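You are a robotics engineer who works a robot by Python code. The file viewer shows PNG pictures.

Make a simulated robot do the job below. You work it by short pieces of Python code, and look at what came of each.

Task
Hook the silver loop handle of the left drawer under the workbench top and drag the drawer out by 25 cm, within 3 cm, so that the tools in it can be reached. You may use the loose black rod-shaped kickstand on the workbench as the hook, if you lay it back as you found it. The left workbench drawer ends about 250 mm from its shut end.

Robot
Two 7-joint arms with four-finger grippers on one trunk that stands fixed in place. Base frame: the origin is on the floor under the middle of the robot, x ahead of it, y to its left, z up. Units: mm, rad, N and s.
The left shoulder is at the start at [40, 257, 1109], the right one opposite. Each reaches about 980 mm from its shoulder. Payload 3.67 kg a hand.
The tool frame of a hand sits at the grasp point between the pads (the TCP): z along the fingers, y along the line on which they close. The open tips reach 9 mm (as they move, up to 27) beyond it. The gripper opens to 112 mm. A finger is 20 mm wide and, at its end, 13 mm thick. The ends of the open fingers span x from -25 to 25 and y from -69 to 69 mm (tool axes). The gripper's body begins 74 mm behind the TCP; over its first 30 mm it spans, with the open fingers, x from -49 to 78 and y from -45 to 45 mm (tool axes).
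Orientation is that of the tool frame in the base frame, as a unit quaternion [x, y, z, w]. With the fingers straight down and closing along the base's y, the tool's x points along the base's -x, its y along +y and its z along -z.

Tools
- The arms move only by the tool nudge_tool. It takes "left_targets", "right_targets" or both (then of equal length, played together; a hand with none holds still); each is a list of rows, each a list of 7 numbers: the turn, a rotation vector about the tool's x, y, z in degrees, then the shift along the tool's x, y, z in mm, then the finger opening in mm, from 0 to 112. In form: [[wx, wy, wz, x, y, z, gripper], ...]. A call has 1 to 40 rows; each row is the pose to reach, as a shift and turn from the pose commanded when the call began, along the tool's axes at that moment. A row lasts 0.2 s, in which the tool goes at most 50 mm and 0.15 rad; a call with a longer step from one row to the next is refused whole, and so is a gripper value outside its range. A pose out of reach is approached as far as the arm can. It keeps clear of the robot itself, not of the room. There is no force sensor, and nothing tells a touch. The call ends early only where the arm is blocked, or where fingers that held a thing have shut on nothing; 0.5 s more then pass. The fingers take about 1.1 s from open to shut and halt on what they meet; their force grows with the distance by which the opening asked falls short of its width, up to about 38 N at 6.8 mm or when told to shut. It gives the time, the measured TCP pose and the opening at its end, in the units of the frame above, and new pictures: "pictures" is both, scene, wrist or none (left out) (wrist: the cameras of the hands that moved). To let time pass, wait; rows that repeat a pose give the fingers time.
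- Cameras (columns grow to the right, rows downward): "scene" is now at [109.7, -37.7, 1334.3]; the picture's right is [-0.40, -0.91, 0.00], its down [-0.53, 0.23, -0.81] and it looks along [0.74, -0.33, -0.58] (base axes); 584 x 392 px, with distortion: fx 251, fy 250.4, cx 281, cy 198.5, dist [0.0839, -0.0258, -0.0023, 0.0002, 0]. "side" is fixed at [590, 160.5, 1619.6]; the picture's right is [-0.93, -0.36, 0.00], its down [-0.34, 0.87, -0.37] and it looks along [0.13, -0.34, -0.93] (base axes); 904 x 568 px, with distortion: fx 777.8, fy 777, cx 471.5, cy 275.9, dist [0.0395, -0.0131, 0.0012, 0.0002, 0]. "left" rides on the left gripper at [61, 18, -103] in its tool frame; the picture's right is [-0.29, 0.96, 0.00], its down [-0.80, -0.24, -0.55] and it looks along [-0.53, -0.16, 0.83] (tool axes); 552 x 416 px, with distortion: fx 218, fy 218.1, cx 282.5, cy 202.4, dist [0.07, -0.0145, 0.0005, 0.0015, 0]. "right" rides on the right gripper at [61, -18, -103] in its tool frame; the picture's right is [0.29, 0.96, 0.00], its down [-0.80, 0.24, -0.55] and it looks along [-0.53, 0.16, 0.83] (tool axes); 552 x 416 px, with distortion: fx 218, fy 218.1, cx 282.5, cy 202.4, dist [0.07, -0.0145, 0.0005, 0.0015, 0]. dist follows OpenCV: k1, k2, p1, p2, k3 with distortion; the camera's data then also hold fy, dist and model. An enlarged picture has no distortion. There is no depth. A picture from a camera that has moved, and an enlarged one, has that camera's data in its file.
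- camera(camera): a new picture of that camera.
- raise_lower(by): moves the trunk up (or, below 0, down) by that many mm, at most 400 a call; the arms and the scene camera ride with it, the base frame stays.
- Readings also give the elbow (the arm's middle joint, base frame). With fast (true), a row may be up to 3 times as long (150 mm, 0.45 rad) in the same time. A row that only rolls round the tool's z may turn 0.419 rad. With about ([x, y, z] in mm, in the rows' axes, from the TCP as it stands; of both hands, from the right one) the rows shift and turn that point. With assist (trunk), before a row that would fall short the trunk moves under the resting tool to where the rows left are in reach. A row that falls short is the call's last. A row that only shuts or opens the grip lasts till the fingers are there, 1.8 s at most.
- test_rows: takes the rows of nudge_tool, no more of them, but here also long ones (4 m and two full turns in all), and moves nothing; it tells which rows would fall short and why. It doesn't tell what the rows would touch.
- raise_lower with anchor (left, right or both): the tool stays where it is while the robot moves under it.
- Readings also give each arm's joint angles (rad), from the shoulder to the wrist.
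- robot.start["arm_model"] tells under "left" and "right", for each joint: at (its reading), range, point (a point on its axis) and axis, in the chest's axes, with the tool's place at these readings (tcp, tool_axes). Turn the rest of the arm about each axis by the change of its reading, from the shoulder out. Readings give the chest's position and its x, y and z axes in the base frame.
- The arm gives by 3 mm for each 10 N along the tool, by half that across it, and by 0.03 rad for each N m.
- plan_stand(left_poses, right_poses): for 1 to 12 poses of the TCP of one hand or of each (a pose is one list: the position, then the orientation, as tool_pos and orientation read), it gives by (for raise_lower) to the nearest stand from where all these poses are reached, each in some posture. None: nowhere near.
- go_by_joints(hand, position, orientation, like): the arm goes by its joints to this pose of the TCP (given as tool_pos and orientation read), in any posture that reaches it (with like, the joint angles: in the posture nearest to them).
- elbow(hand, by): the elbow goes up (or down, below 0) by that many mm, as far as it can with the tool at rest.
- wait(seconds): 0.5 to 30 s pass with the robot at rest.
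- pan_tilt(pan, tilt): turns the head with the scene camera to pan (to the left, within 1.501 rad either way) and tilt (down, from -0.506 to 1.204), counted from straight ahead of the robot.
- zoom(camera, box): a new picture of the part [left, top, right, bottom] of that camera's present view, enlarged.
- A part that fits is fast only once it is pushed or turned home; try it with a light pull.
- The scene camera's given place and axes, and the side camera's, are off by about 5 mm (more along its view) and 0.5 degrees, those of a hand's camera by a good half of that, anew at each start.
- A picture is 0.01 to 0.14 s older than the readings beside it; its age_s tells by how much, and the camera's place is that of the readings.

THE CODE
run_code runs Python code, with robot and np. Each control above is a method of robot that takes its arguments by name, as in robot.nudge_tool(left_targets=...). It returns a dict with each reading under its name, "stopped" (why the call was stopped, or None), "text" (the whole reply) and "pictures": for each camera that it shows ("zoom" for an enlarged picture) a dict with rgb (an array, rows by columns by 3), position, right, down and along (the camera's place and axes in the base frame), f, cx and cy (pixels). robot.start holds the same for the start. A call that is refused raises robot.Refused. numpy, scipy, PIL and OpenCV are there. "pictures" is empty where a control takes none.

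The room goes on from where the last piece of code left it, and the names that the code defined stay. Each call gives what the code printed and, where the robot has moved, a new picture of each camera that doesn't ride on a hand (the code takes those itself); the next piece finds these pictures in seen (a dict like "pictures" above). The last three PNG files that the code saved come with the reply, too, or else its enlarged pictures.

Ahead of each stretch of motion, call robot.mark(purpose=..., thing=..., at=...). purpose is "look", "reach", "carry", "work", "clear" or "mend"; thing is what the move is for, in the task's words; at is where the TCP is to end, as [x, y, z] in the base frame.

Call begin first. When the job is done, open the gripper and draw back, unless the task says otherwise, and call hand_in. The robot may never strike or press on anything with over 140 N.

Request:
begin()

```text
The code runs in /workdir/runs/start0.
t: 0.0
left_tool_pos: [562.4, 158.8, 985.0]
left_orientation: [-0.001, 1.0, 0.001, -0.001]
left_finger_gap: 111.9
left_joint angles: [1.299, 0.646, -0.99, 1.735, 1.403, -2.005, 0.988]
left_elbow: [330.8, 445.5, 1044.8]
right_tool_pos: [595.5, -341.7, 943.8]
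right_orientation: [0.0, 1.0, 0.0, -0.001]
right_finger_gap: 111.8
right_joint angles: [1.203, 0.951, -0.942, 1.646, -1.772, 1.899, -2.548]
right_elbow: [255.9, -525.4, 1043.2]
trunk travel left (down, up): [-229.0, 285.0]
chest position: [5.6, -1.2, 1107.9]
chest axes: [[1.0, 0.0, -0.005], [0.0, 1.0, 0.0007], [0.005, -0.0007, 1.0]]
head pan, tilt: [-0.417, 0.614]
at 0 s; pictures: scene, side
```

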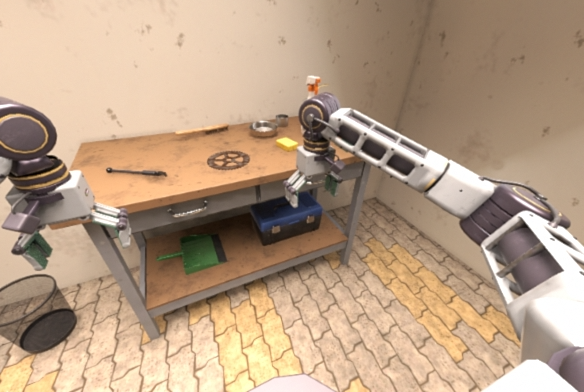

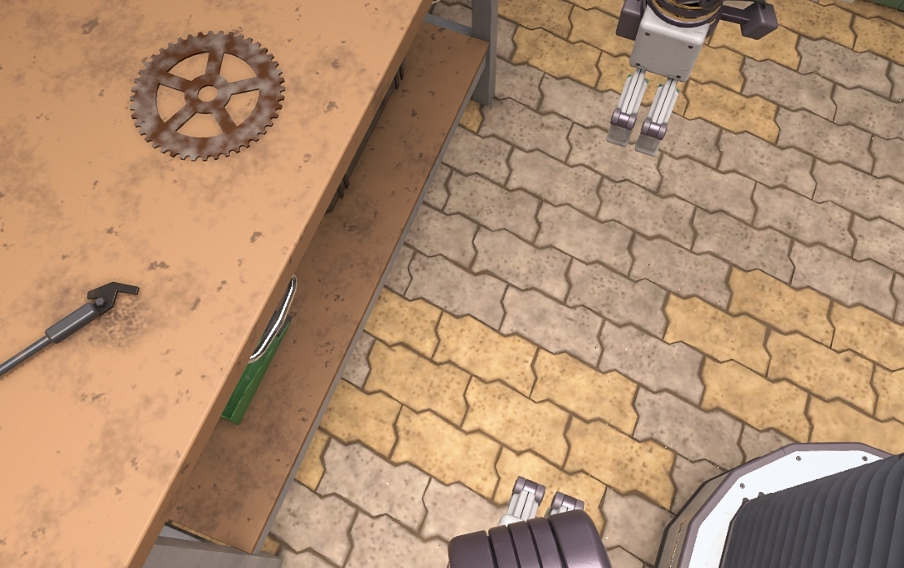

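```python
import json
print(robot.start.keys())
print(robot.start['arm_model'])
for k,p in robot.start['pictures'].items():
    print(k,{a:b for a,b in p.items() if a!='rgb'})
z1=robot.zoom(camera='scene',box=[110,170,290,270])
z2=robot.zoom(camera='side',box=[200,250,350,400])
z3=robot.zoom(camera='scene',box=[90,140,200,210])
print(z1['text'])
```

```text
dict_keys(['stopped', 'text', 't', 'left_tool_pos', 'left_orientation', 'left_finger_gap', 'left_joint angles', 'left_elbow', 'right_tool_pos', 'right_orientation', 'right_finger_gap', 'right_joint angles', 'right_elbow', 'trunk travel left (down, up)', 'chest position', 'chest axes', 'head pan, tilt', 'pictures', 'arm_model'])
{'left': {'at': [1.29905, 0.64507, -0.98995, 1.73451, 1.40342, -2.00608, 0.98855], 'range': [[-1.15192, 2.96706], [-0.40143, 2.56563], [-2.56563, 2.56563], [0.03491, 2.51327], [-2.86234, 2.86234], [-2.00713, 2.00713], [-3.00197, 3.00197]], 'point': [[34.5, 181.9, 1.0], [34.5, 257.3, 0.9], [115.7, 320.7, -21.3], [325.7, 447.0, -60.4], [417.0, 365.9, -10.6], [551.6, 160.3, 105.3], [552.1, 160.3, 50.3]], 'axis': [[0.0, -1.0, 0.0007], [0.2637, 0.0007, 0.9646], [-0.7708, -0.6011, 0.2111], [0.0978, -0.4391, -0.8931], [-0.4956, 0.7567, -0.4263], [-0.8347, -0.5507, -0.0072], [-0.0089, 0.0004, 1.0]], 'slides': [False, False, False, False, False, False, False], 'tcp': [553.6, 160.2, -116.2], 'tool_axes': [[-1.0, -0.001, -0.0089], [-0.001, 1.0, -0.0004], [0.0089, -0.0004, -1.0]]}, 'right': {'at': [1.20236, 0.95086, -0.943, 1.64532, -1.77081, 1.89927, -2.54801], 'range': [[-1.15192, 2.96706], [-0.40143, 2.56563], [-2.56563, 2.56563], [0.03491, 2.51327], [-2.86234, 2.86234], [-2.00713, 2.00713], [-3.00197, 3.00197]], 'point': [[34.5, -180.3, 1.2], [34.5, -255.8, 1.3], [91.7, -341.6, -20.4], [252.0, -526.7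, -61.0], [371.5, -484.0, -24.8], [583.8, -340.1, 64.6], [584.3, -340.2, 9.6]], 'axis': [[0.0, -1.0, 0.0007], [-0.3555, -0.0007, -0.9347], [0.5431, -0.814, -0.206], [-0.1591, -0.3406, 0.9266], [0.7817, 0.5298, 0.329], [-0.5594, 0.8289, -0.0057], [0.0088, -0.0009, -1.0]], 'slides': [False, False, False, False, False, False, False], 'tcp': [585.8, -340.3, -156.9], 'tool_axes': [[-1.0, -0.0001, -0.0088], [-0.0001, 1.0, -0.0009], [0.0088, -0.0009, -1.0]]}}
scene {'position': array([ 109.7,  -37.7, 1334.3]), 'right': array([-0.4048, -0.9144,  0.0014]), 'down': array([-0.5318,  0.2342, -0.8138]), 'along': array([ 0.7438, -0.3302, -0.5811]), 'f': 251.0, 'cx': 281.0, 'cy': 198.5, 'fy': 250.4, 'dist': array([ 0.0839, -0.0258, -0.0023,  0.0002,  0.    ]), 'model': 'radial', 'age_s': 0.025}
right {'position': array([ 534.7, -359.6, 1047.8]), 'right': array([-0.2878,  0.9577,  0.0014]), 'down': array([0.7981, 0.239 , 0.553 ]), 'along': array([ 0.5294,  0.1603, -0.8331]), 'f': 218.0, 'cx': 282.5, 'cy': 202.4, 'fy': 218.1, 'dist': array([ 0.07  , -0.0145,  0.0005,  0.0015,  0.    ]), 'model': 'radial', 'age_s': 0.044}
left {'position': array([ 502. ,  177.8, 1090. ]), 'right': array([0.2862, 0.9582, 0.    ]), 'down': array([ 0.7977, -0.2382,  0.554 ]), 'along': array([ 0.5308, -0.1585, -0.8325]), 'f': 218.0, 'cx': 282.5, 'cy': 202.4, 'fy': 218.1, 'dist': array([ 0.07  , -0.0145,  0.0005,  0.0015,  0.    ]), 'model': 'radial', 'age_s': 0.038}
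side {'position': array([ 590. ,  160.5, 1619.6]), 'right': array([-0.931 , -0.3649,  0.    ]), 'down': array([-0.3395,  0.8662, -0.3666]), 'along': array([ 0.1338, -0.3413, -0.9304]), 'f': 777.8, 'cx': 471.5, 'cy': 275.9, 'fy': 777.0, 'dist': array([ 0.0395, -0.0131,  0.0012,  0.0002,  0.    ]), 'model': 'radial', 'age_s': 0.047}
3.34 times; it has an f, cx and cy of its own
at 0 s; pictures: 002_zoom.png, 003_zoom.png, 004_zoom.png
```

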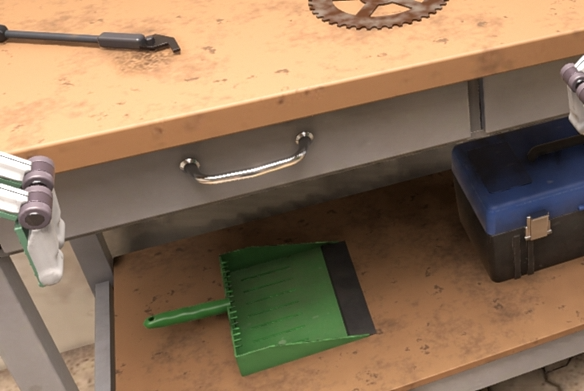

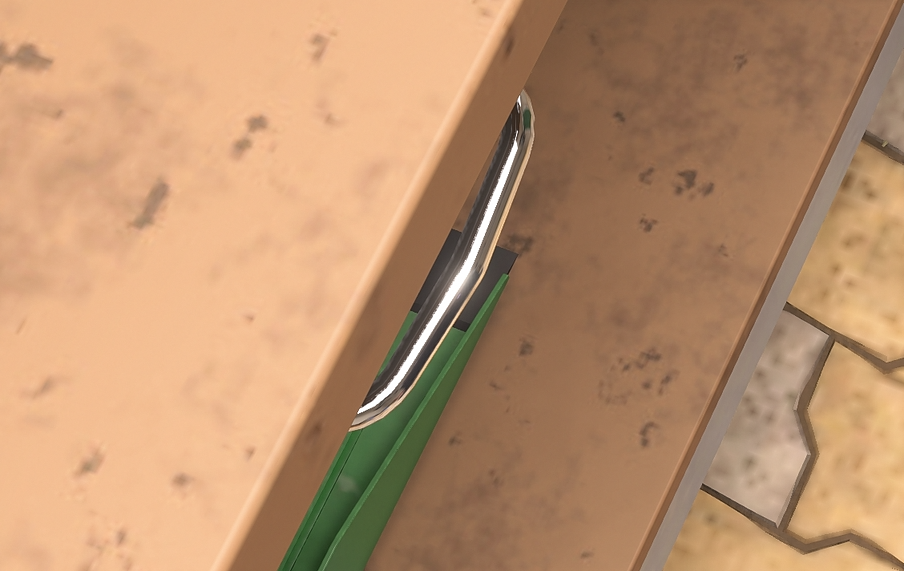

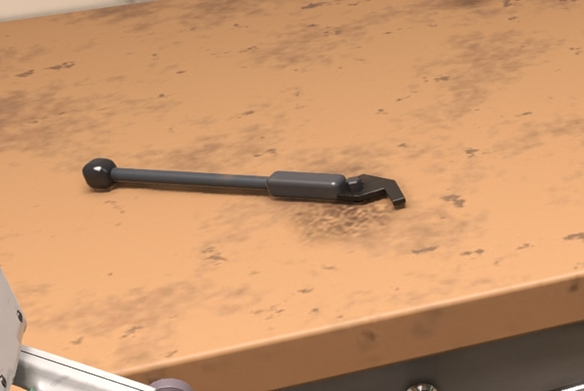

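```python
from PIL import Image
import cv2
from scipy.spatial.transform import Rotation as R
def ray(p,u,v):
    K=np.array([[p['f'],0,p['cx']],[0,p.get('fy',p['f']),p['cy']],[0,0,1.]])
    d=p.get('dist',None)
    if d is None: d=np.zeros(5)
    x,y=cv2.undistortPoints(np.array([[[u,v]]],float),K,np.array(d,float))[0,0]
    r=np.array(p['along'])+x*np.array(p['right'])+y*np.array(p['down'])
    return np.array(p['position'],float),r/np.linalg.norm(r)
def tri(*rs):
    A=np.zeros((3,3));b=np.zeros(3)
    for o,d in rs:
        M=np.eye(3)-np.outer(d,d);A+=M;b+=M@o
    X=np.linalg.solve(A,b)
    return X,[round(float(np.linalg.norm(np.cross(X-o,d))),1) for o,d in rs]
def onz(r,z):
    o,d=r;return o+d*(z-o[2])/d[2]
def proj(p,X):
    X=np.atleast_2d(X).astype(float)-p['position']
    C=np.stack([X@p['right'],X@p['down'],X@p['along']],1)
    K=np.array([[p['f'],0,p['cx']],[0,p.get('fy',p['f']),p['cy']],[0,0,1.]])
    d=p.get('dist',None)
    if d is None: d=np.zeros(5)
    return cv2.projectPoints(C,np.zeros(3),np.zeros(3),K,np.array(d,float))[0][:,0]
def save(p,n,s=1):
    im=Image.fromarray(p['rgb'] if isinstance(p,dict) else p)
    if s!=1: im=im.resize((int(im.width*s),int(im.height*s)),Image.LANCZOS)
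    im.save(n)
S0=robot.start['pictures']
Z1,Z2,Z3=[z['pictures']['zoom'] for z in (z1,z2,z3)]
save(S0['left'],'l.png',2);save(S0['right'],'r.png',2);save(S0['scene'],'s.png',2)
```

```text
at 0 s; pictures: l.png, r.png, s.png
```

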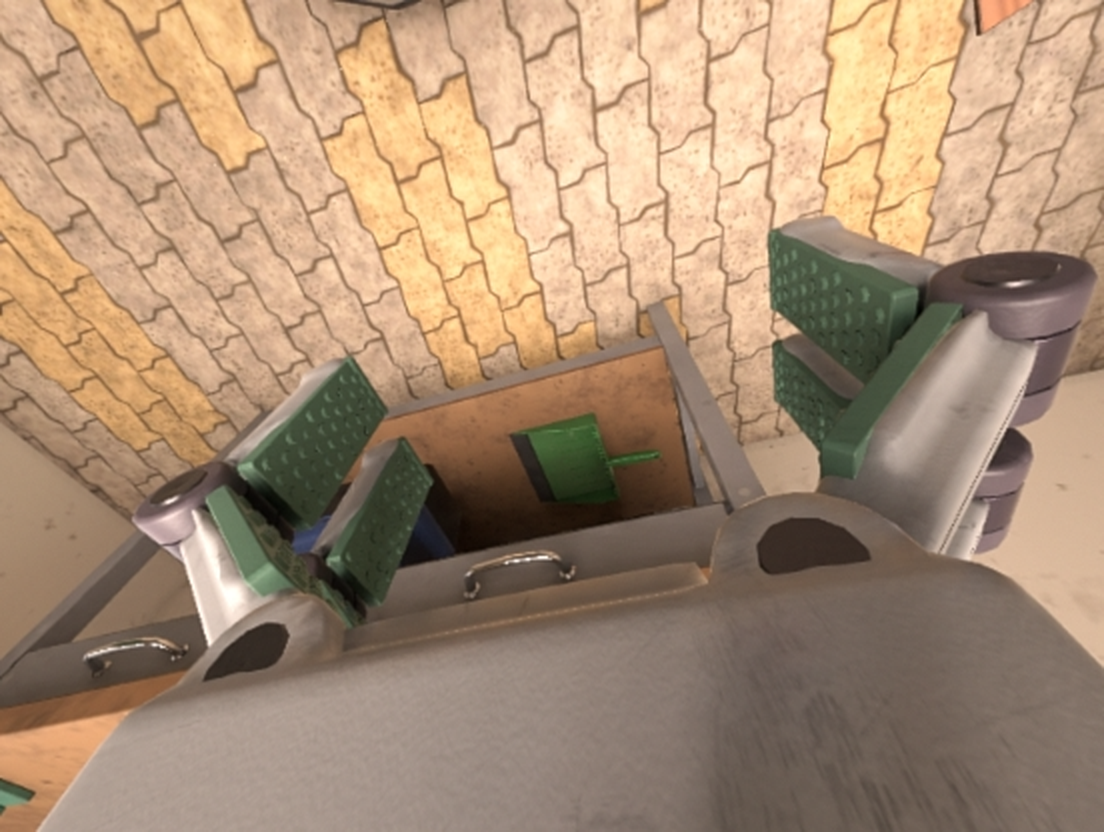

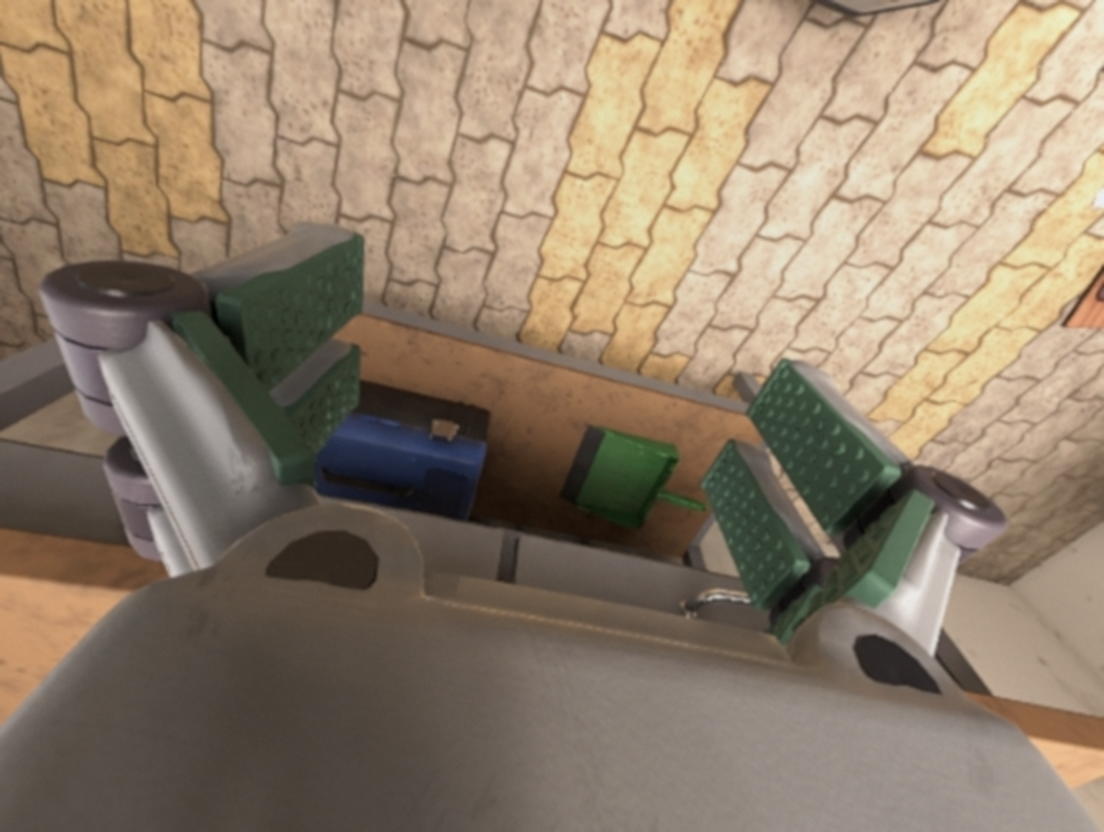

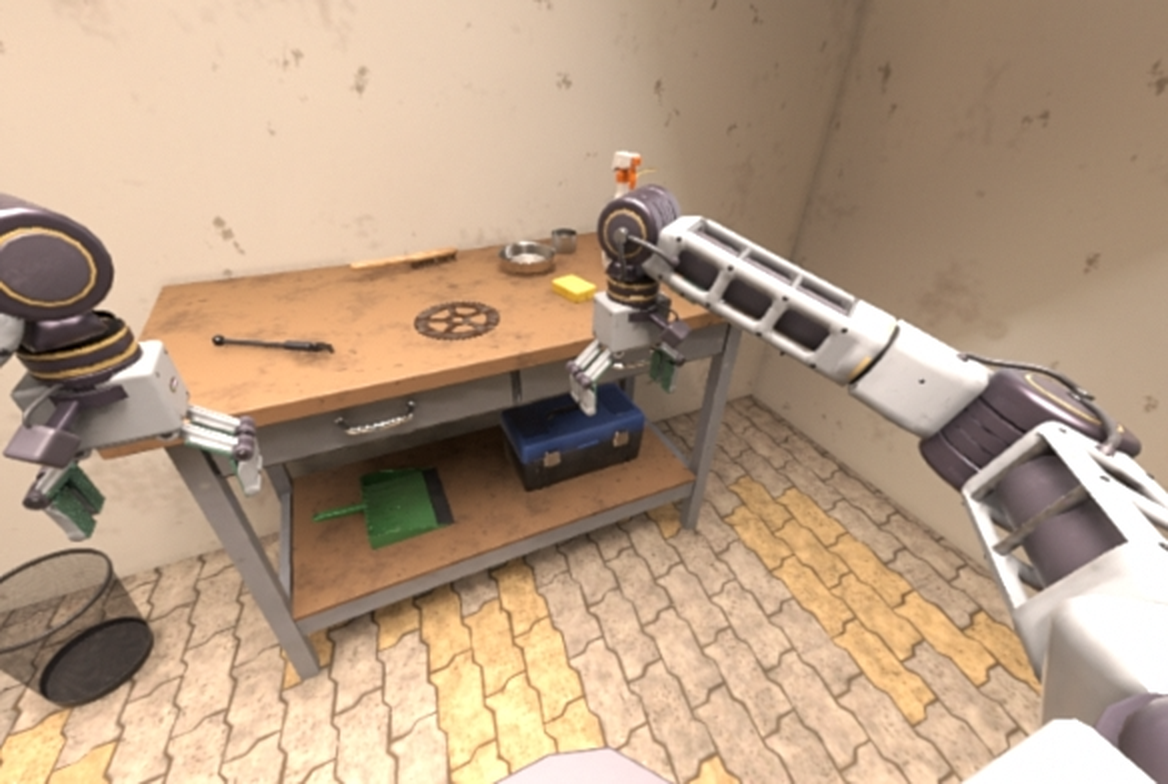

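```python
ZL=robot.zoom(camera='left',box=[214,252,306,322])['pictures']['zoom']
ZR=robot.zoom(camera='right',box=[310,265,402,335])['pictures']['zoom']
ZS=robot.zoom(camera='scene',box=[140,177,237,242])['pictures']['zoom']
save(ZL,'zl.png',2);save(ZR,'zr.png',2);save(ZS,'zs.png',2)
```

```text
at 0 s; pictures: zl.png, zr.png, zs.png
```

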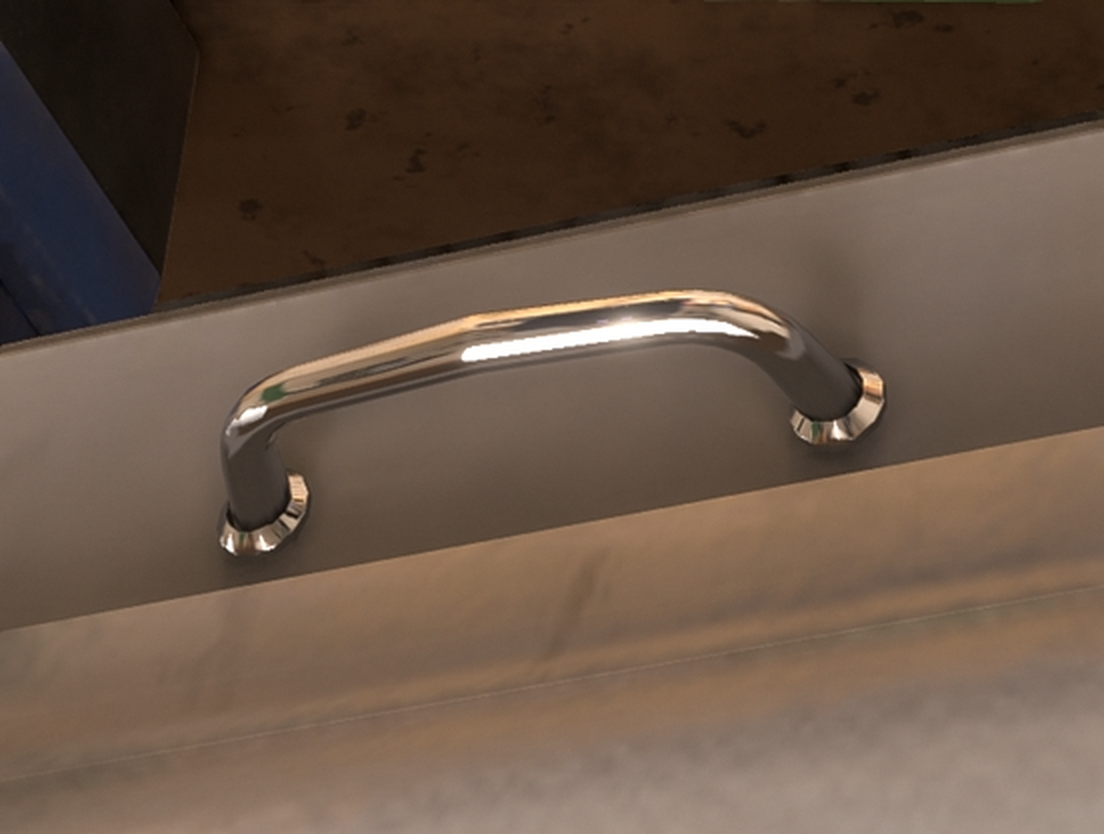

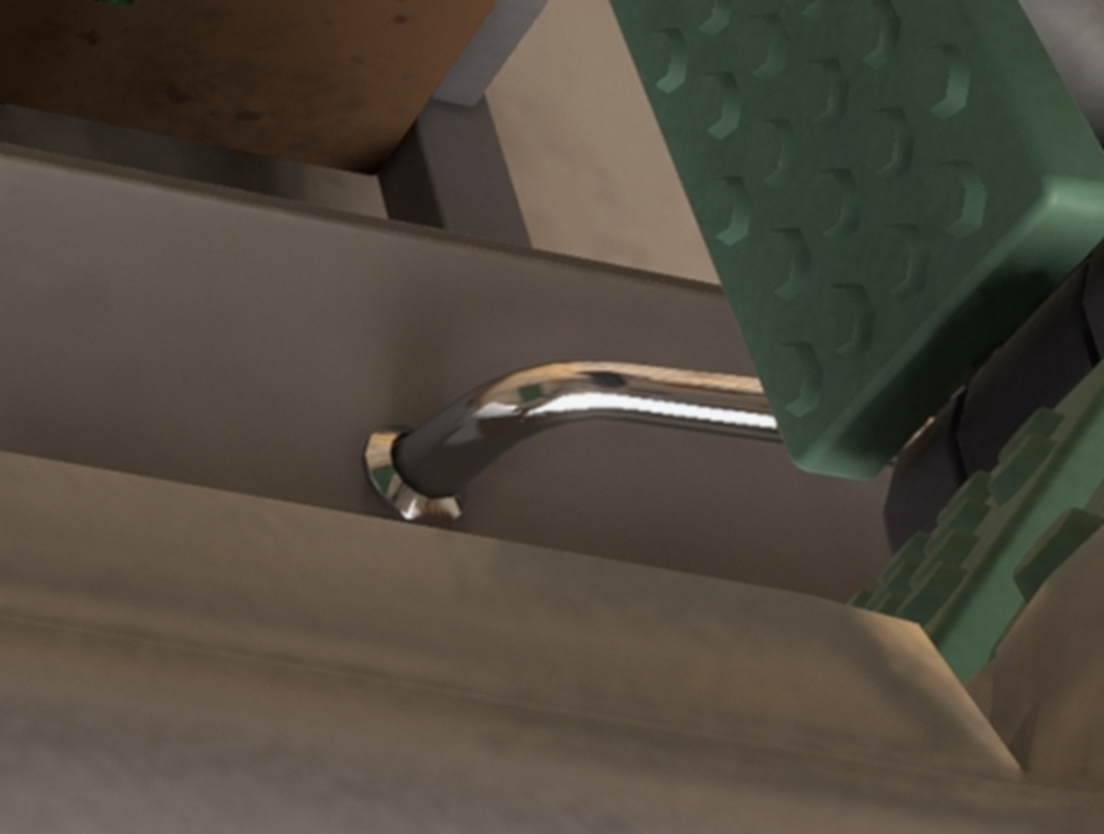

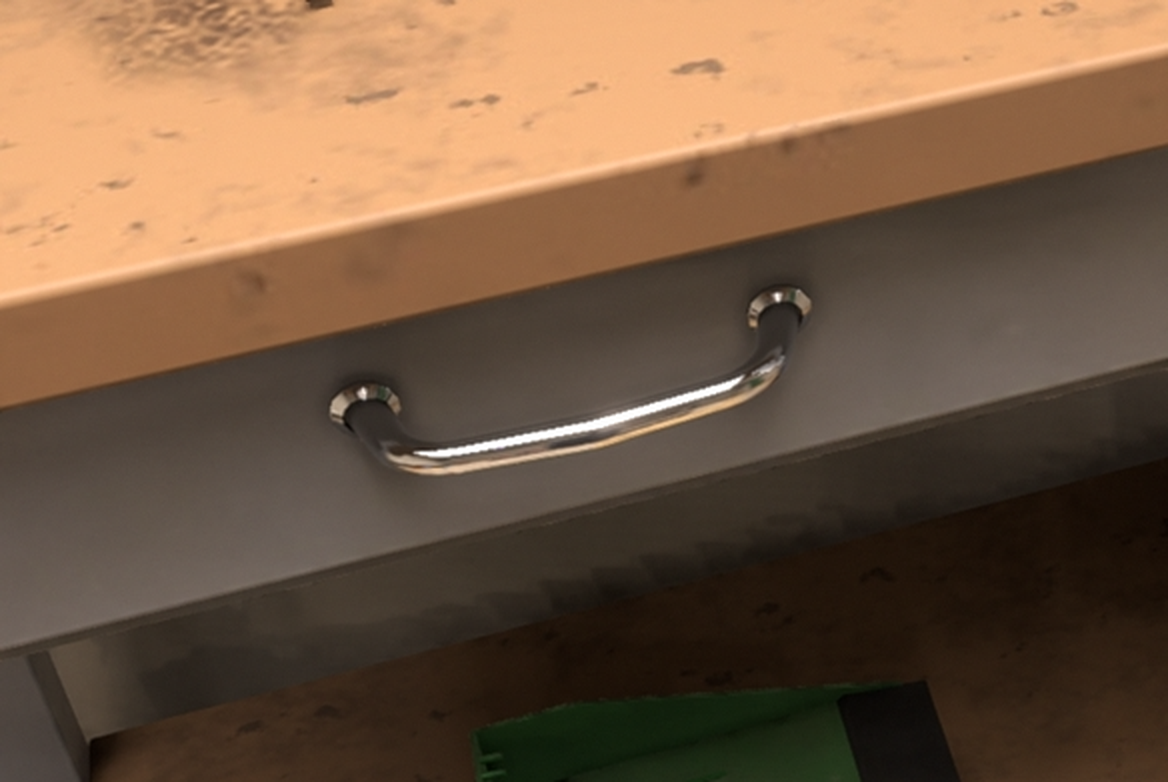

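```python
def r2(p,U,V): return ray(p,(U+.5)/2-.5,(V+.5)/2-.5)
FL=tri(r2(ZL,838,402),r2(ZS,365,407));print('left foot',FL)
FR=tri(r2(ZL,264,511),r2(ZS,779,309),r2(ZR,412,476));print('right foot',FR)
print(tri(r2(ZL,264,511),r2(ZR,412,476)),tri(r2(ZL,264,511),r2(ZS,779,309)))
MID=tri(r2(ZL,478,345),r2(ZS,596,430),ray(Z2,466,272));print('mid',MID)
print(tri(r2(ZL,478,345),ray(Z2,466,272)),tri(r2(ZS,596,430),ray(Z2,466,272)))
# kickstand features
print('gear',tri(ray(S0['side'],207,94),r2(S0['scene'],457,319)))
print('kick tip',tri(ray(S0['side'],138,291),ray(Z3,400,204)))
# top edge via planes
def plane(r1,r2_):
    n=np.cross(r1[1],r2_[1]);n/=np.linalg.norm(n);return n,n@r1[0]
def hit(r,pl):
    o,d=r;n,c=pl;return o+d*(c-n@o)/(n@d)
pl=plane(ray(Z2,513,0),ray(Z2,222,568))
for U,V in [(0,303),(1167,52)]: print('top edge',hit(r2(ZS,U,V),pl))
pl=plane(ray(Z2,567,0),ray(Z2,279,568))
for U,V in [(0,408),(1167,146)]: print('top lower edge',hit(r2(ZS,U,V),pl))
```

```text
left foot (array([980.68417069,  38.57282841, 729.58742175]), [0.9, 0.9])
right foot (array([955.97320649, -86.40796207, 748.04050277]), [3.4, 5.2, 2.4])
(array([957.20345184, -83.39374949, 748.3827025 ]), [0.4, 0.4]) (array([972.58915915, -92.40902788, 735.69835011]), [1.3, 1.3])
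mid (array([908.17151724, -22.46446178, 751.37225821]), [7.4, 5.6, 4.2])
(array([901.90528783, -16.44381063, 760.74893063]), [4.3, 4.3]) (array([904.32859916, -25.21597241, 752.18077391]), [3.0, 3.0])
gear (array([1068.09715964, -221.05526233,  855.11781234]), [1.6, 1.6])
kick tip (array([1017.86920874,   20.5047073 ,  855.34614752]), [2.0, 2.0])
top edge [890.26281066 109.03061745 851.81775917]
top edge [ 893.15863729 -214.19868991  848.9317043 ]
top lower edge [887.97956989 118.17204531 820.50719475]
top lower edge [ 890.43766761 -210.25451825  817.32568998]
at 0 s; pictures: none, as the robot has not moved
```

```python
def ori(th,up=1,yaw=0):
    t=np.radians(th);z=np.array([np.cos(t),0,-np.sin(t)]);y=up*np.array([np.sin(t),0,np.cos(t)])
    return R.from_euler('z',yaw,degrees=True)*R.from_matrix(np.stack([np.cross(y,z),y,z],1))
for hand in ('right','left'):
  for th in (20,30,40):
    for up in (1,-1):
        q=list(ori(th,up).as_quat())
        r=robot.plan_stand(**{hand+'_poses':[[915,-22,745]+q,[640,-22,750]+q,[590,-22,790]+q]})
        print(hand,th,up,r['text'].replace('\n',' | '))
G1=robot.zoom(camera='scene',box=[262,130,382,210])['pictures']['zoom']
G2=robot.zoom(camera='scene',box=[0,160,165,272])['pictures']['zoom']
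G3=robot.zoom(camera='side',box=[550,0,820,170])['pictures']['zoom']
save(G1,'g1.png',2);save(G2,'g2.png',2);save(G3,'g3.png',1)
```

```text
right 20 1 by: -200.0
right 20 -1 by: -200.0
right 30 1 by: None
right 30 -1 by: None
right 40 1 by: None
right 40 -1 by: None
left 20 1 by: None
left 20 -1 by: None
left 30 1 by: None
left 30 -1 by: None
left 40 1 by: None
left 40 -1 by: None
at 0 s; pictures: scene, side, g1.png, g2.png, g3.png
```

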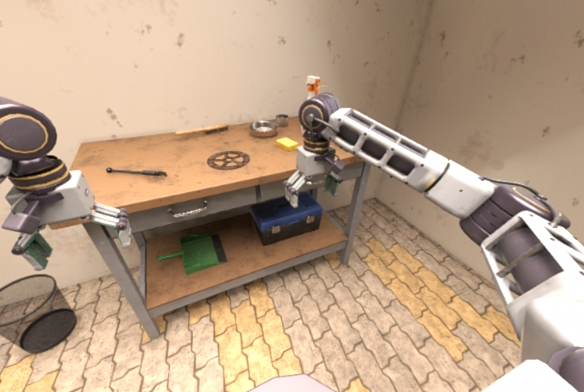

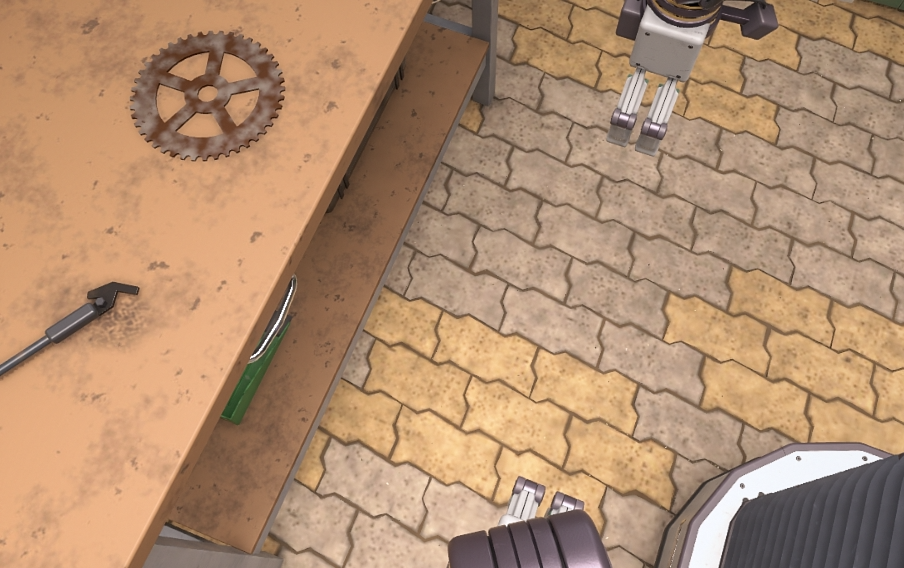

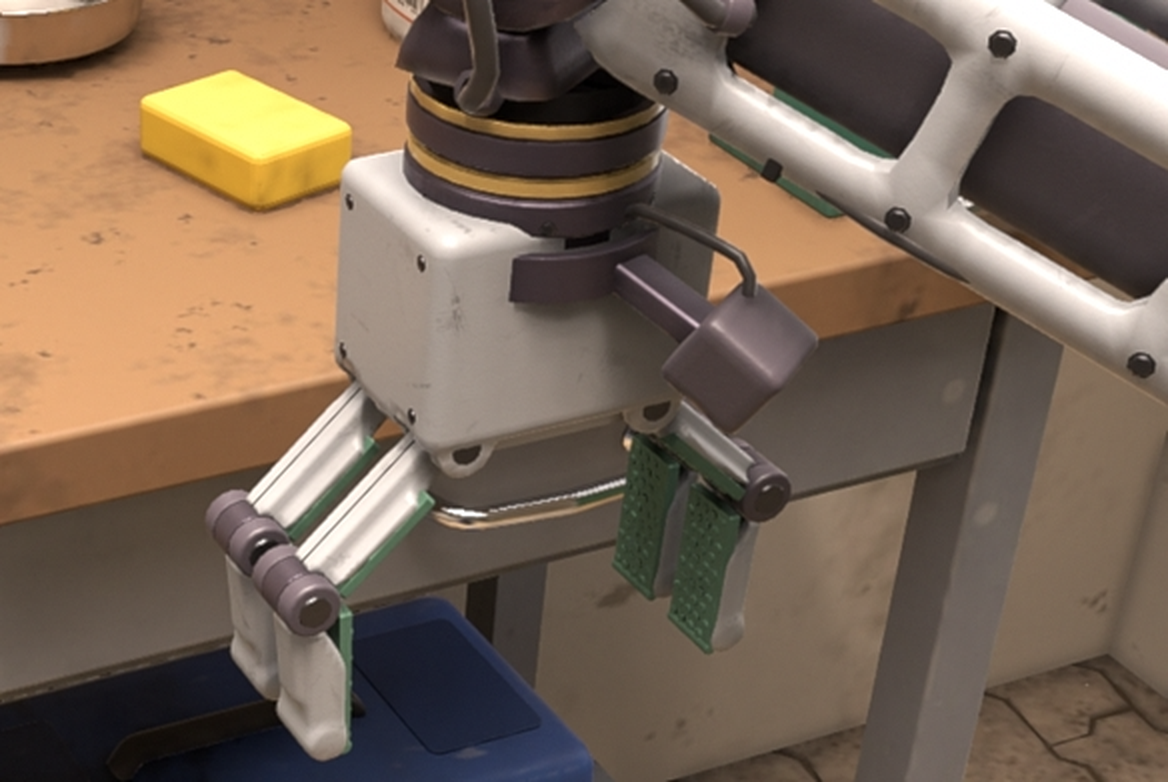

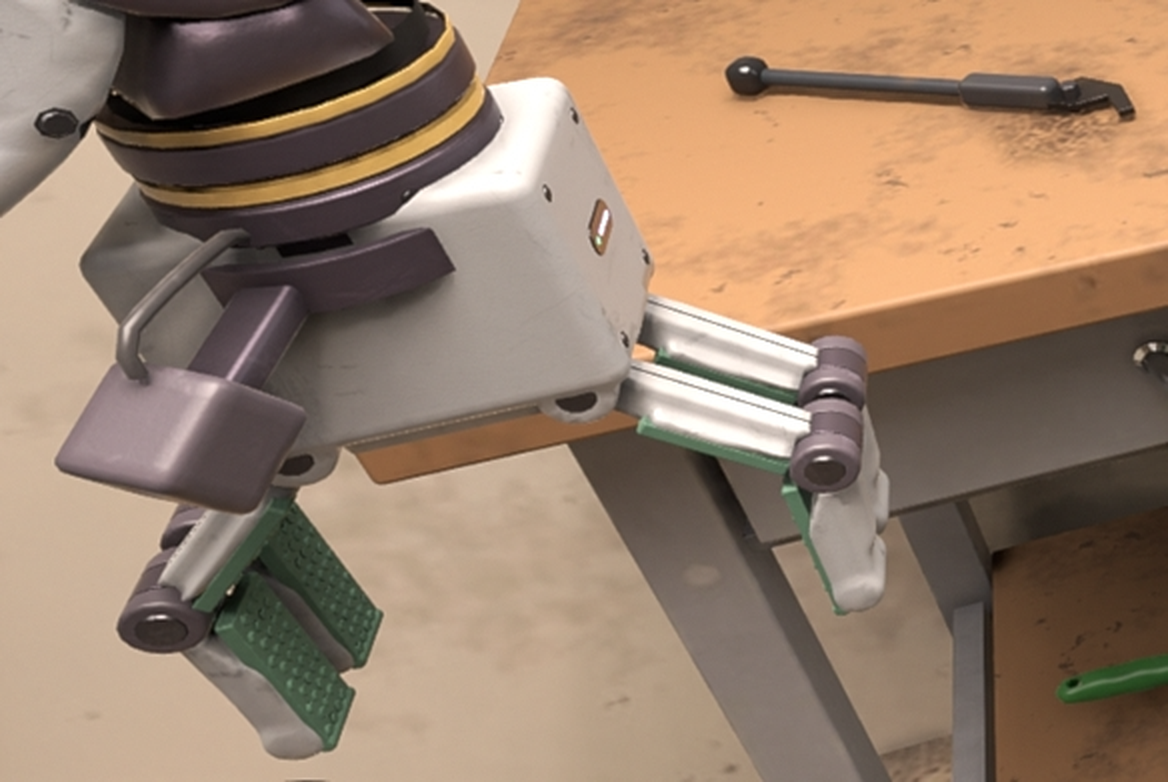

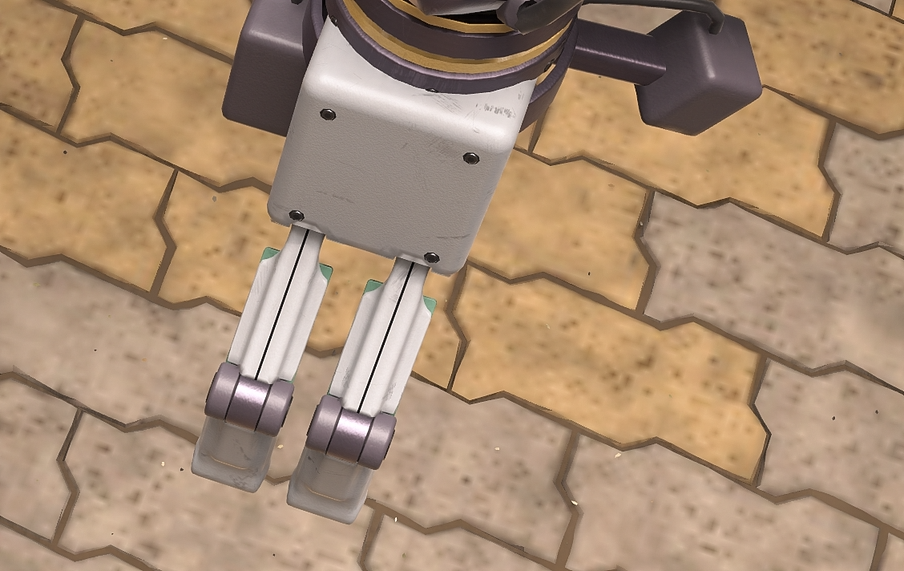

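```python
AM=robot.start['arm_model']
def fk(hand,q,chest=None):
    m=AM[hand];T=np.eye(4);pts=[]
    for i in range(7):
        a=np.array(m['axis'][i]);a/=np.linalg.norm(a);p=np.array(m['point'][i])
        pts.append(T[:3,:3]@p+T[:3,3])
        Ri=R.from_rotvec(a*(q[i]-m['at'][i])).as_matrix()
        Ti=np.eye(4);Ti[:3,:3]=Ri;Ti[:3,3]=p-Ri@p;T=T@Ti
    P=T[:3,:3]@np.array(m['tcp'])+T[:3,3];Rm=T[:3,:3]@np.array(m['tool_axes']).T
    return P,Rm,np.array(pts)
for h in ('right',):
  for q4 in (0.035,0.2,0.3,0.4,0.5,0.6,0.8):
    q=list(AM[h]['at']);q[3]=q4;P,Rm,pts=fk(h,q);print(q4,np.linalg.norm(pts[5]-pts[1]),np.linalg.norm(P-pts[5]))
for hand in ('right',):
  for th in (10,20,30,40):
   for yaw in (0,5,10,15):
    out=[]
    for x in (890,900,910,920,930,940):
        q=list(ori(th,1,yaw).as_quat())
        r=robot.plan_stand(**{hand+'_poses':[[x,-30,750]+q]})
        out.append((x,r['by']))
    print(hand,th,yaw,out)
print('kick ball',onz(ray(Z3,99,174),862),'sleeve',onz(ray(Z3,305,185),860))
```

```text
0.035 752.0429358878102 221.50911945109613
0.2 753.7349489874298 221.5091194510962
0.3 752.2744593778826 221.50911945109618
0.4 748.9413365517148 221.5091194510962
0.5 743.744014495773 221.50911945109618
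0.6 736.6956479960677 221.5091194510961
0.8 717.1218259995021 221.50911945109613
right 10 0 [(890, -200.0), (900, -200.0), (910, -200.0), (920, -200.0), (930, None), (940, None)]
right 10 5 [(890, -200.0), (900, -200.0), (910, -200.0), (920, -200.0), (930, -200.0), (940, None)]
right 10 10 [(890, -200.0), (900, -200.0), (910, -200.0), (920, -200.0), (930, -200.0), (940, None)]
right 10 15 [(890, -200.0), (900, -200.0), (910, -200.0), (920, -200.0), (930, -200.0), (940, None)]
right 20 0 [(890, -200.0), (900, -200.0), (910, -200.0), (920, -200.0), (930, None), (940, None)]
right 20 5 [(890, -200.0), (900, -200.0), (910, -200.0), (920, -200.0), (930, None), (940, None)]
right 20 10 [(890, -200.0), (900, -200.0), (910, -200.0), (920, -200.0), (930, -200.0), (940, None)]
right 20 15 [(890, -200.0), (900, -200.0), (910, -200.0), (920, -200.0), (930, -200.0), (940, None)]
right 30 0 [(890, -200.0), (900, -200.0), (910, None), (920, None), (930, None), (940, None)]
right 30 5 [(890, -200.0), (900, -200.0), (910, -200.0), (920, None), (930, None), (940, None)]
right 30 10 [(890, -200.0), (900, -200.0), (910, -200.0), (920, None), (930, None), (940, None)]
right 30 15 [(890, -200.0), (900, -200.0), (910, -200.0), (920, None), (930, None), (940, None)]
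right 40 0 [(890, None), (900, None), (910, None), (920, None), (930, None), (940, None)]
right 40 5 [(890, -200.0), (900, None), (910, None), (920, None), (930, None), (940, None)]
right 40 10 [(890, -200.0), (900, None), (910, None), (920, None), (930, None), (940, None)]
right 40 15 [(890, -200.0), (900, None), (910, None), (920, None), (930, None), (940, None)]
kick ball [1131.19687386  201.94097872  862.        ] sleeve [1062.8147826    74.89030509  860.        ]
at 0 s; pictures: scene, side
```

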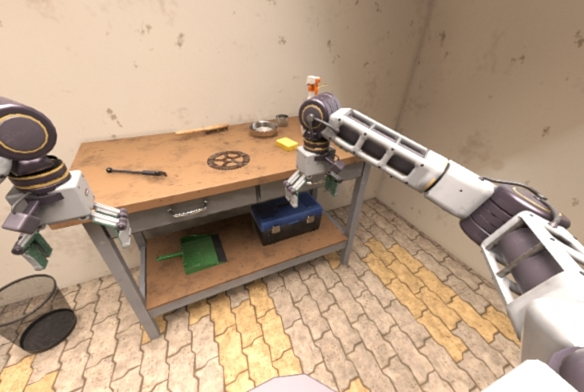

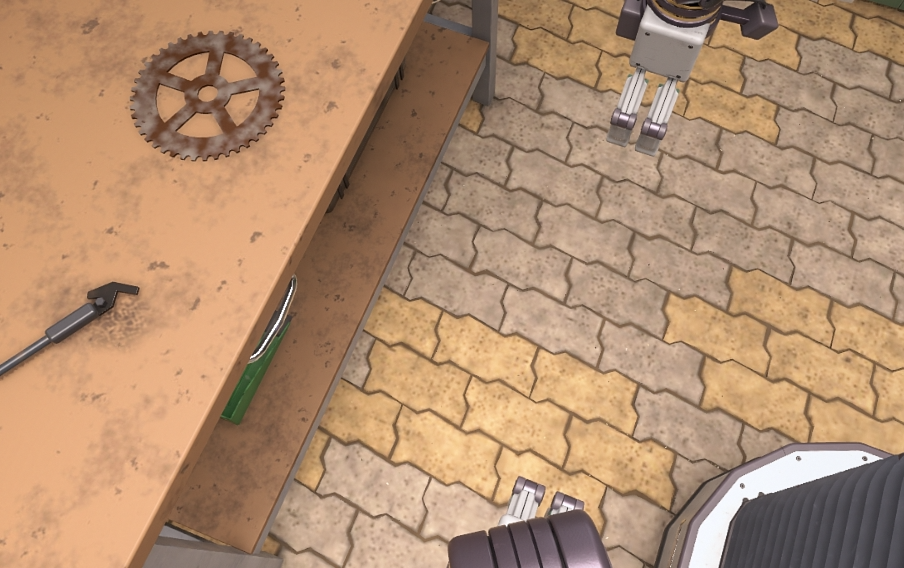

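```python
from scipy.spatial.transform import Slerp
def rows_of(P0,R0,poses):
    out=[]
    for P,Rr,g in poses:
        out.append([float(v) for v in list(np.degrees((R0.inv()*Rr).as_rotvec()))+list(R0.inv().apply(np.array(P)-P0))+[g]])
    return out
def line(Pa,Ra,ga,Pb,Rb,gb,n,ease=False):
    s=Slerp([0,1],R.concatenate([Ra,Rb]));out=[]
    for i in range(1,n+1):
        t=i/n
        if ease: t=0.5*t+0.5*(3*t*t-2*t**3)
        out.append((np.array(Pa)*(1-t)+np.array(Pb)*t,s(t),ga*(1-t)+gb*t))
    return out
P0=np.array(robot.start['right_tool_pos']);R0=R.from_quat(robot.start['right_orientation'])
for up in (1,-1):
  for th in (30,40):
    Rg=ori(th,up)
    ps=line(P0,R0,112,[800,-25,980],Rg,40,20)+line([800,-25,980],Rg,40,[890,-25,950],Rg,40,4)+line([890,-25,950],Rg,40,[970,-25,950],Rg,40,8)
    r=robot.test_rows(right_targets=rows_of(P0,R0,ps));print(up,th,r['text'])
print(r.keys())
for hand in ('left','right'):
  for th in (10,20,30):
    print(robot.plan_stand(**{hand+'_poses':[[1030,50,865]+list(ori(th,1,-12 if hand=='left' else 17).as_quat())]})['by'])
```

```text
1 30 right hand would fall short: row 31, 32 (row 31: the arm is stretched; short by 11.0 mm and 0.0 rad; no clear posture reaches the last pose from here; with assist the robot looks for a place from which the rows are in reach)
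1 40 right hand would fall short: row 29, 30, 31, 32 (row 29: the arm is stretched; short by 12.0 mm and 0.0 rad; no clear posture reaches the last pose from here; with assist the robot looks for a place from which the rows are in reach)
-1 30 right hand would fall short: row 24, 25, 26, 27, 28, 29, 30, 31, 32 (row 24: joint 3, 7 at its end (1 is at the shoulder); short by 24.0 mm and 0.0 rad; no clear posture reaches the last pose from here; with assist the robot looks for a place from which the rows are in reach)
-1 40 right hand would fall short: row 14, 15, 16, 17, 18, 19, 20, 21, 22, 23, 24, 25, 26, 27, 28, 29, 30, 31, 32 (row 14: joint 7 at its end (1 is at the shoulder); short by 10.0 mm and 0.052 rad; no clear posture reaches the last pose from here; with assist the robot looks for a place from which the rows are in reach)
dict_keys(['stopped', 'text', 'right hand would fall short', 'pictures'])
None
None
None
None
None
None
at 0 s; pictures: scene, side
```

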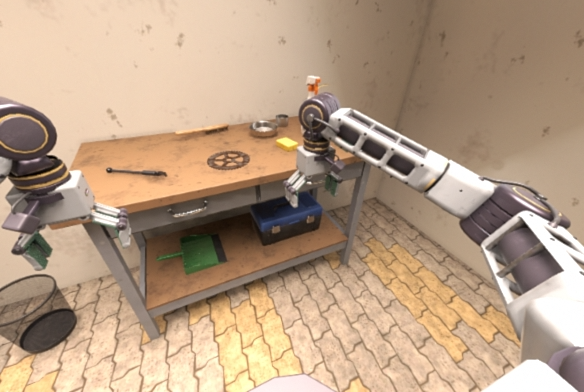

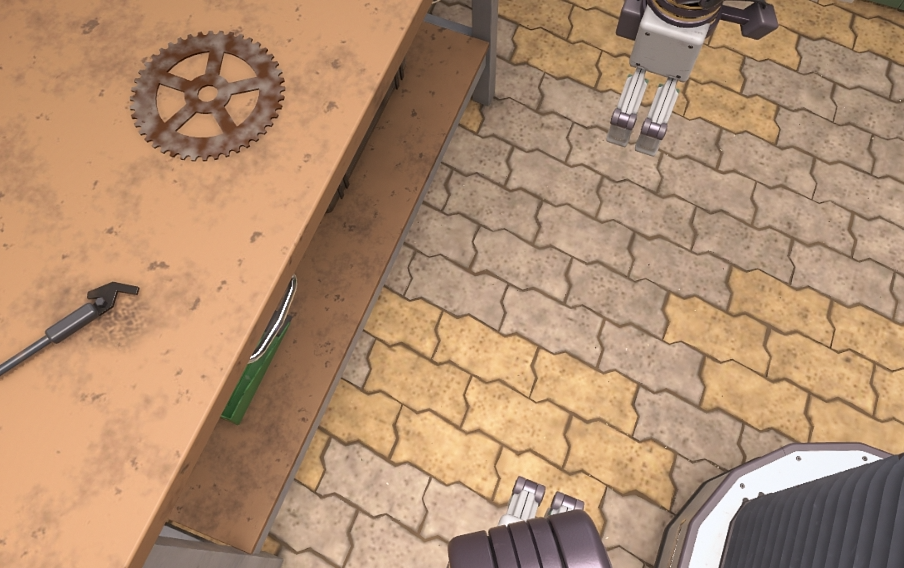

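```python
for nm,U,V,xx in [('knuckle+',315,608,27),('knuckle-',766,491,27),('pivot+',463,455,27),('pivot-',655,411,27),('tip+',349,752,25),('tip-',710,652,25),('body top+',440,250,28),('body top-',718,195,28)]:
    X=hit(r2(G1,U,V),(np.array([1.,0,0]),P0[0]-xx));print(nm,R0.inv().apply(X-P0).round(1))
for nm,U,V in [('tip a',196,468),('tip b',358,520)]:
    X=hit(ray(G3,U,V),(np.array([0,1.,0]),P0[1]+69));print(nm,R0.inv().apply(X-P0).round(1))
for p in ([25,69,9],[-25,69,9],[25,56,9],[-25,56,9],[61,-18,-103]):
    print(p,proj(G3,P0+R0.apply(p)),proj(G1,P0+R0.apply(p))*2)
```

```text
knuckle+ [ 27.1  65.1 -41.1]
knuckle- [ 27.1 -70.8 -42.3]
pivot+ [ 27.2  25.2 -76.3]
pivot- [ 27.2 -31.1 -76. ]
tip+ [25.  52.2 10. ]
tip- [ 25.  -61.8   9.7]
body top+ [  28.3   36.3 -135. ]
body top- [  28.3  -40.9 -134.6]
tip a [-18.3  69.   -1.2]
tip b [31.7 69.  -2. ]
[25, 69, 9] [[328.38978669 531.72316084]] [[291.97635383 764.15023106]]
[-25, 69, 9] [[169.12775252 478.99081229]] [[213.85737992 664.17046317]]
[25, 56, 9] [[340.82952424 496.52592963]] [[335.96773373 752.08889644]]
[-25, 56, 9] [[182.35162452 444.38927301]] [[255.97083178 653.37490626]]
[61, -18, -103] [[636.7800038   99.52807973]] [[697.66679863 386.66895977]]
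at 0 s; pictures: none, as the robot has not moved
```

```python
robot.mark(purpose='reach',thing='silver loop handle of the left drawer',at=[595,-342,784])
r=robot.raise_lower(by=-160);print(r['text']);last=r
S1={c:robot.camera(camera=c)['pictures'][c] for c in ('left','right','scene')}
H=np.array([925,-22,750.])
def zoom_at(cam,p,X,w):
    u,v=proj(p,X)[0];Hh,W=p['rgb'].shape[:2];h=w*Hh/W
    l=int(np.clip(u-w/2,0,W-w));t=int(np.clip(v-h/2,0,Hh-h))
    return robot.zoom(camera=cam,box=[l,t,int(l+w),int(t+h)])['pictures']['zoom']
ZS1=zoom_at('scene',S1['scene'],H+[0,0,25],98);save(ZS1,'zs1.png',2)
save(S1['left'],'l1.png',2)
```

```text
t: 2.6
left_tool_pos: [562.6, 158.2, 825.7]
left_orientation: [-0.001, 1.0, 0.001, -0.001]
left_finger_gap: 111.9
left_joint angles: [1.295, 0.641, -0.983, 1.731, 1.4, -2.012, 0.988]
left_elbow: [328.9, 446.8, 884.5]
right_tool_pos: [595.8, -341.3, 783.7]
right_orientation: [0.0, 1.0, 0.001, -0.001]
right_finger_gap: 111.8
right_joint angles: [1.201, 0.948, -0.937, 1.641, -1.773, 1.904, -2.55]
right_elbow: [261.5, -525.6, 881.8]
trunk travel left (down, up): [-69.0, 445.0]
chest position: [4.4, -0.6, 947.0]
chest axes: [[1.0, 0.0, -0.0048], [0.0, 1.0, 0.0007], [0.0048, -0.0007, 1.0]]
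head pan, tilt: [-0.417, 0.614]
at 3 s; pictures: scene, side, zs1.png, l1.png
```

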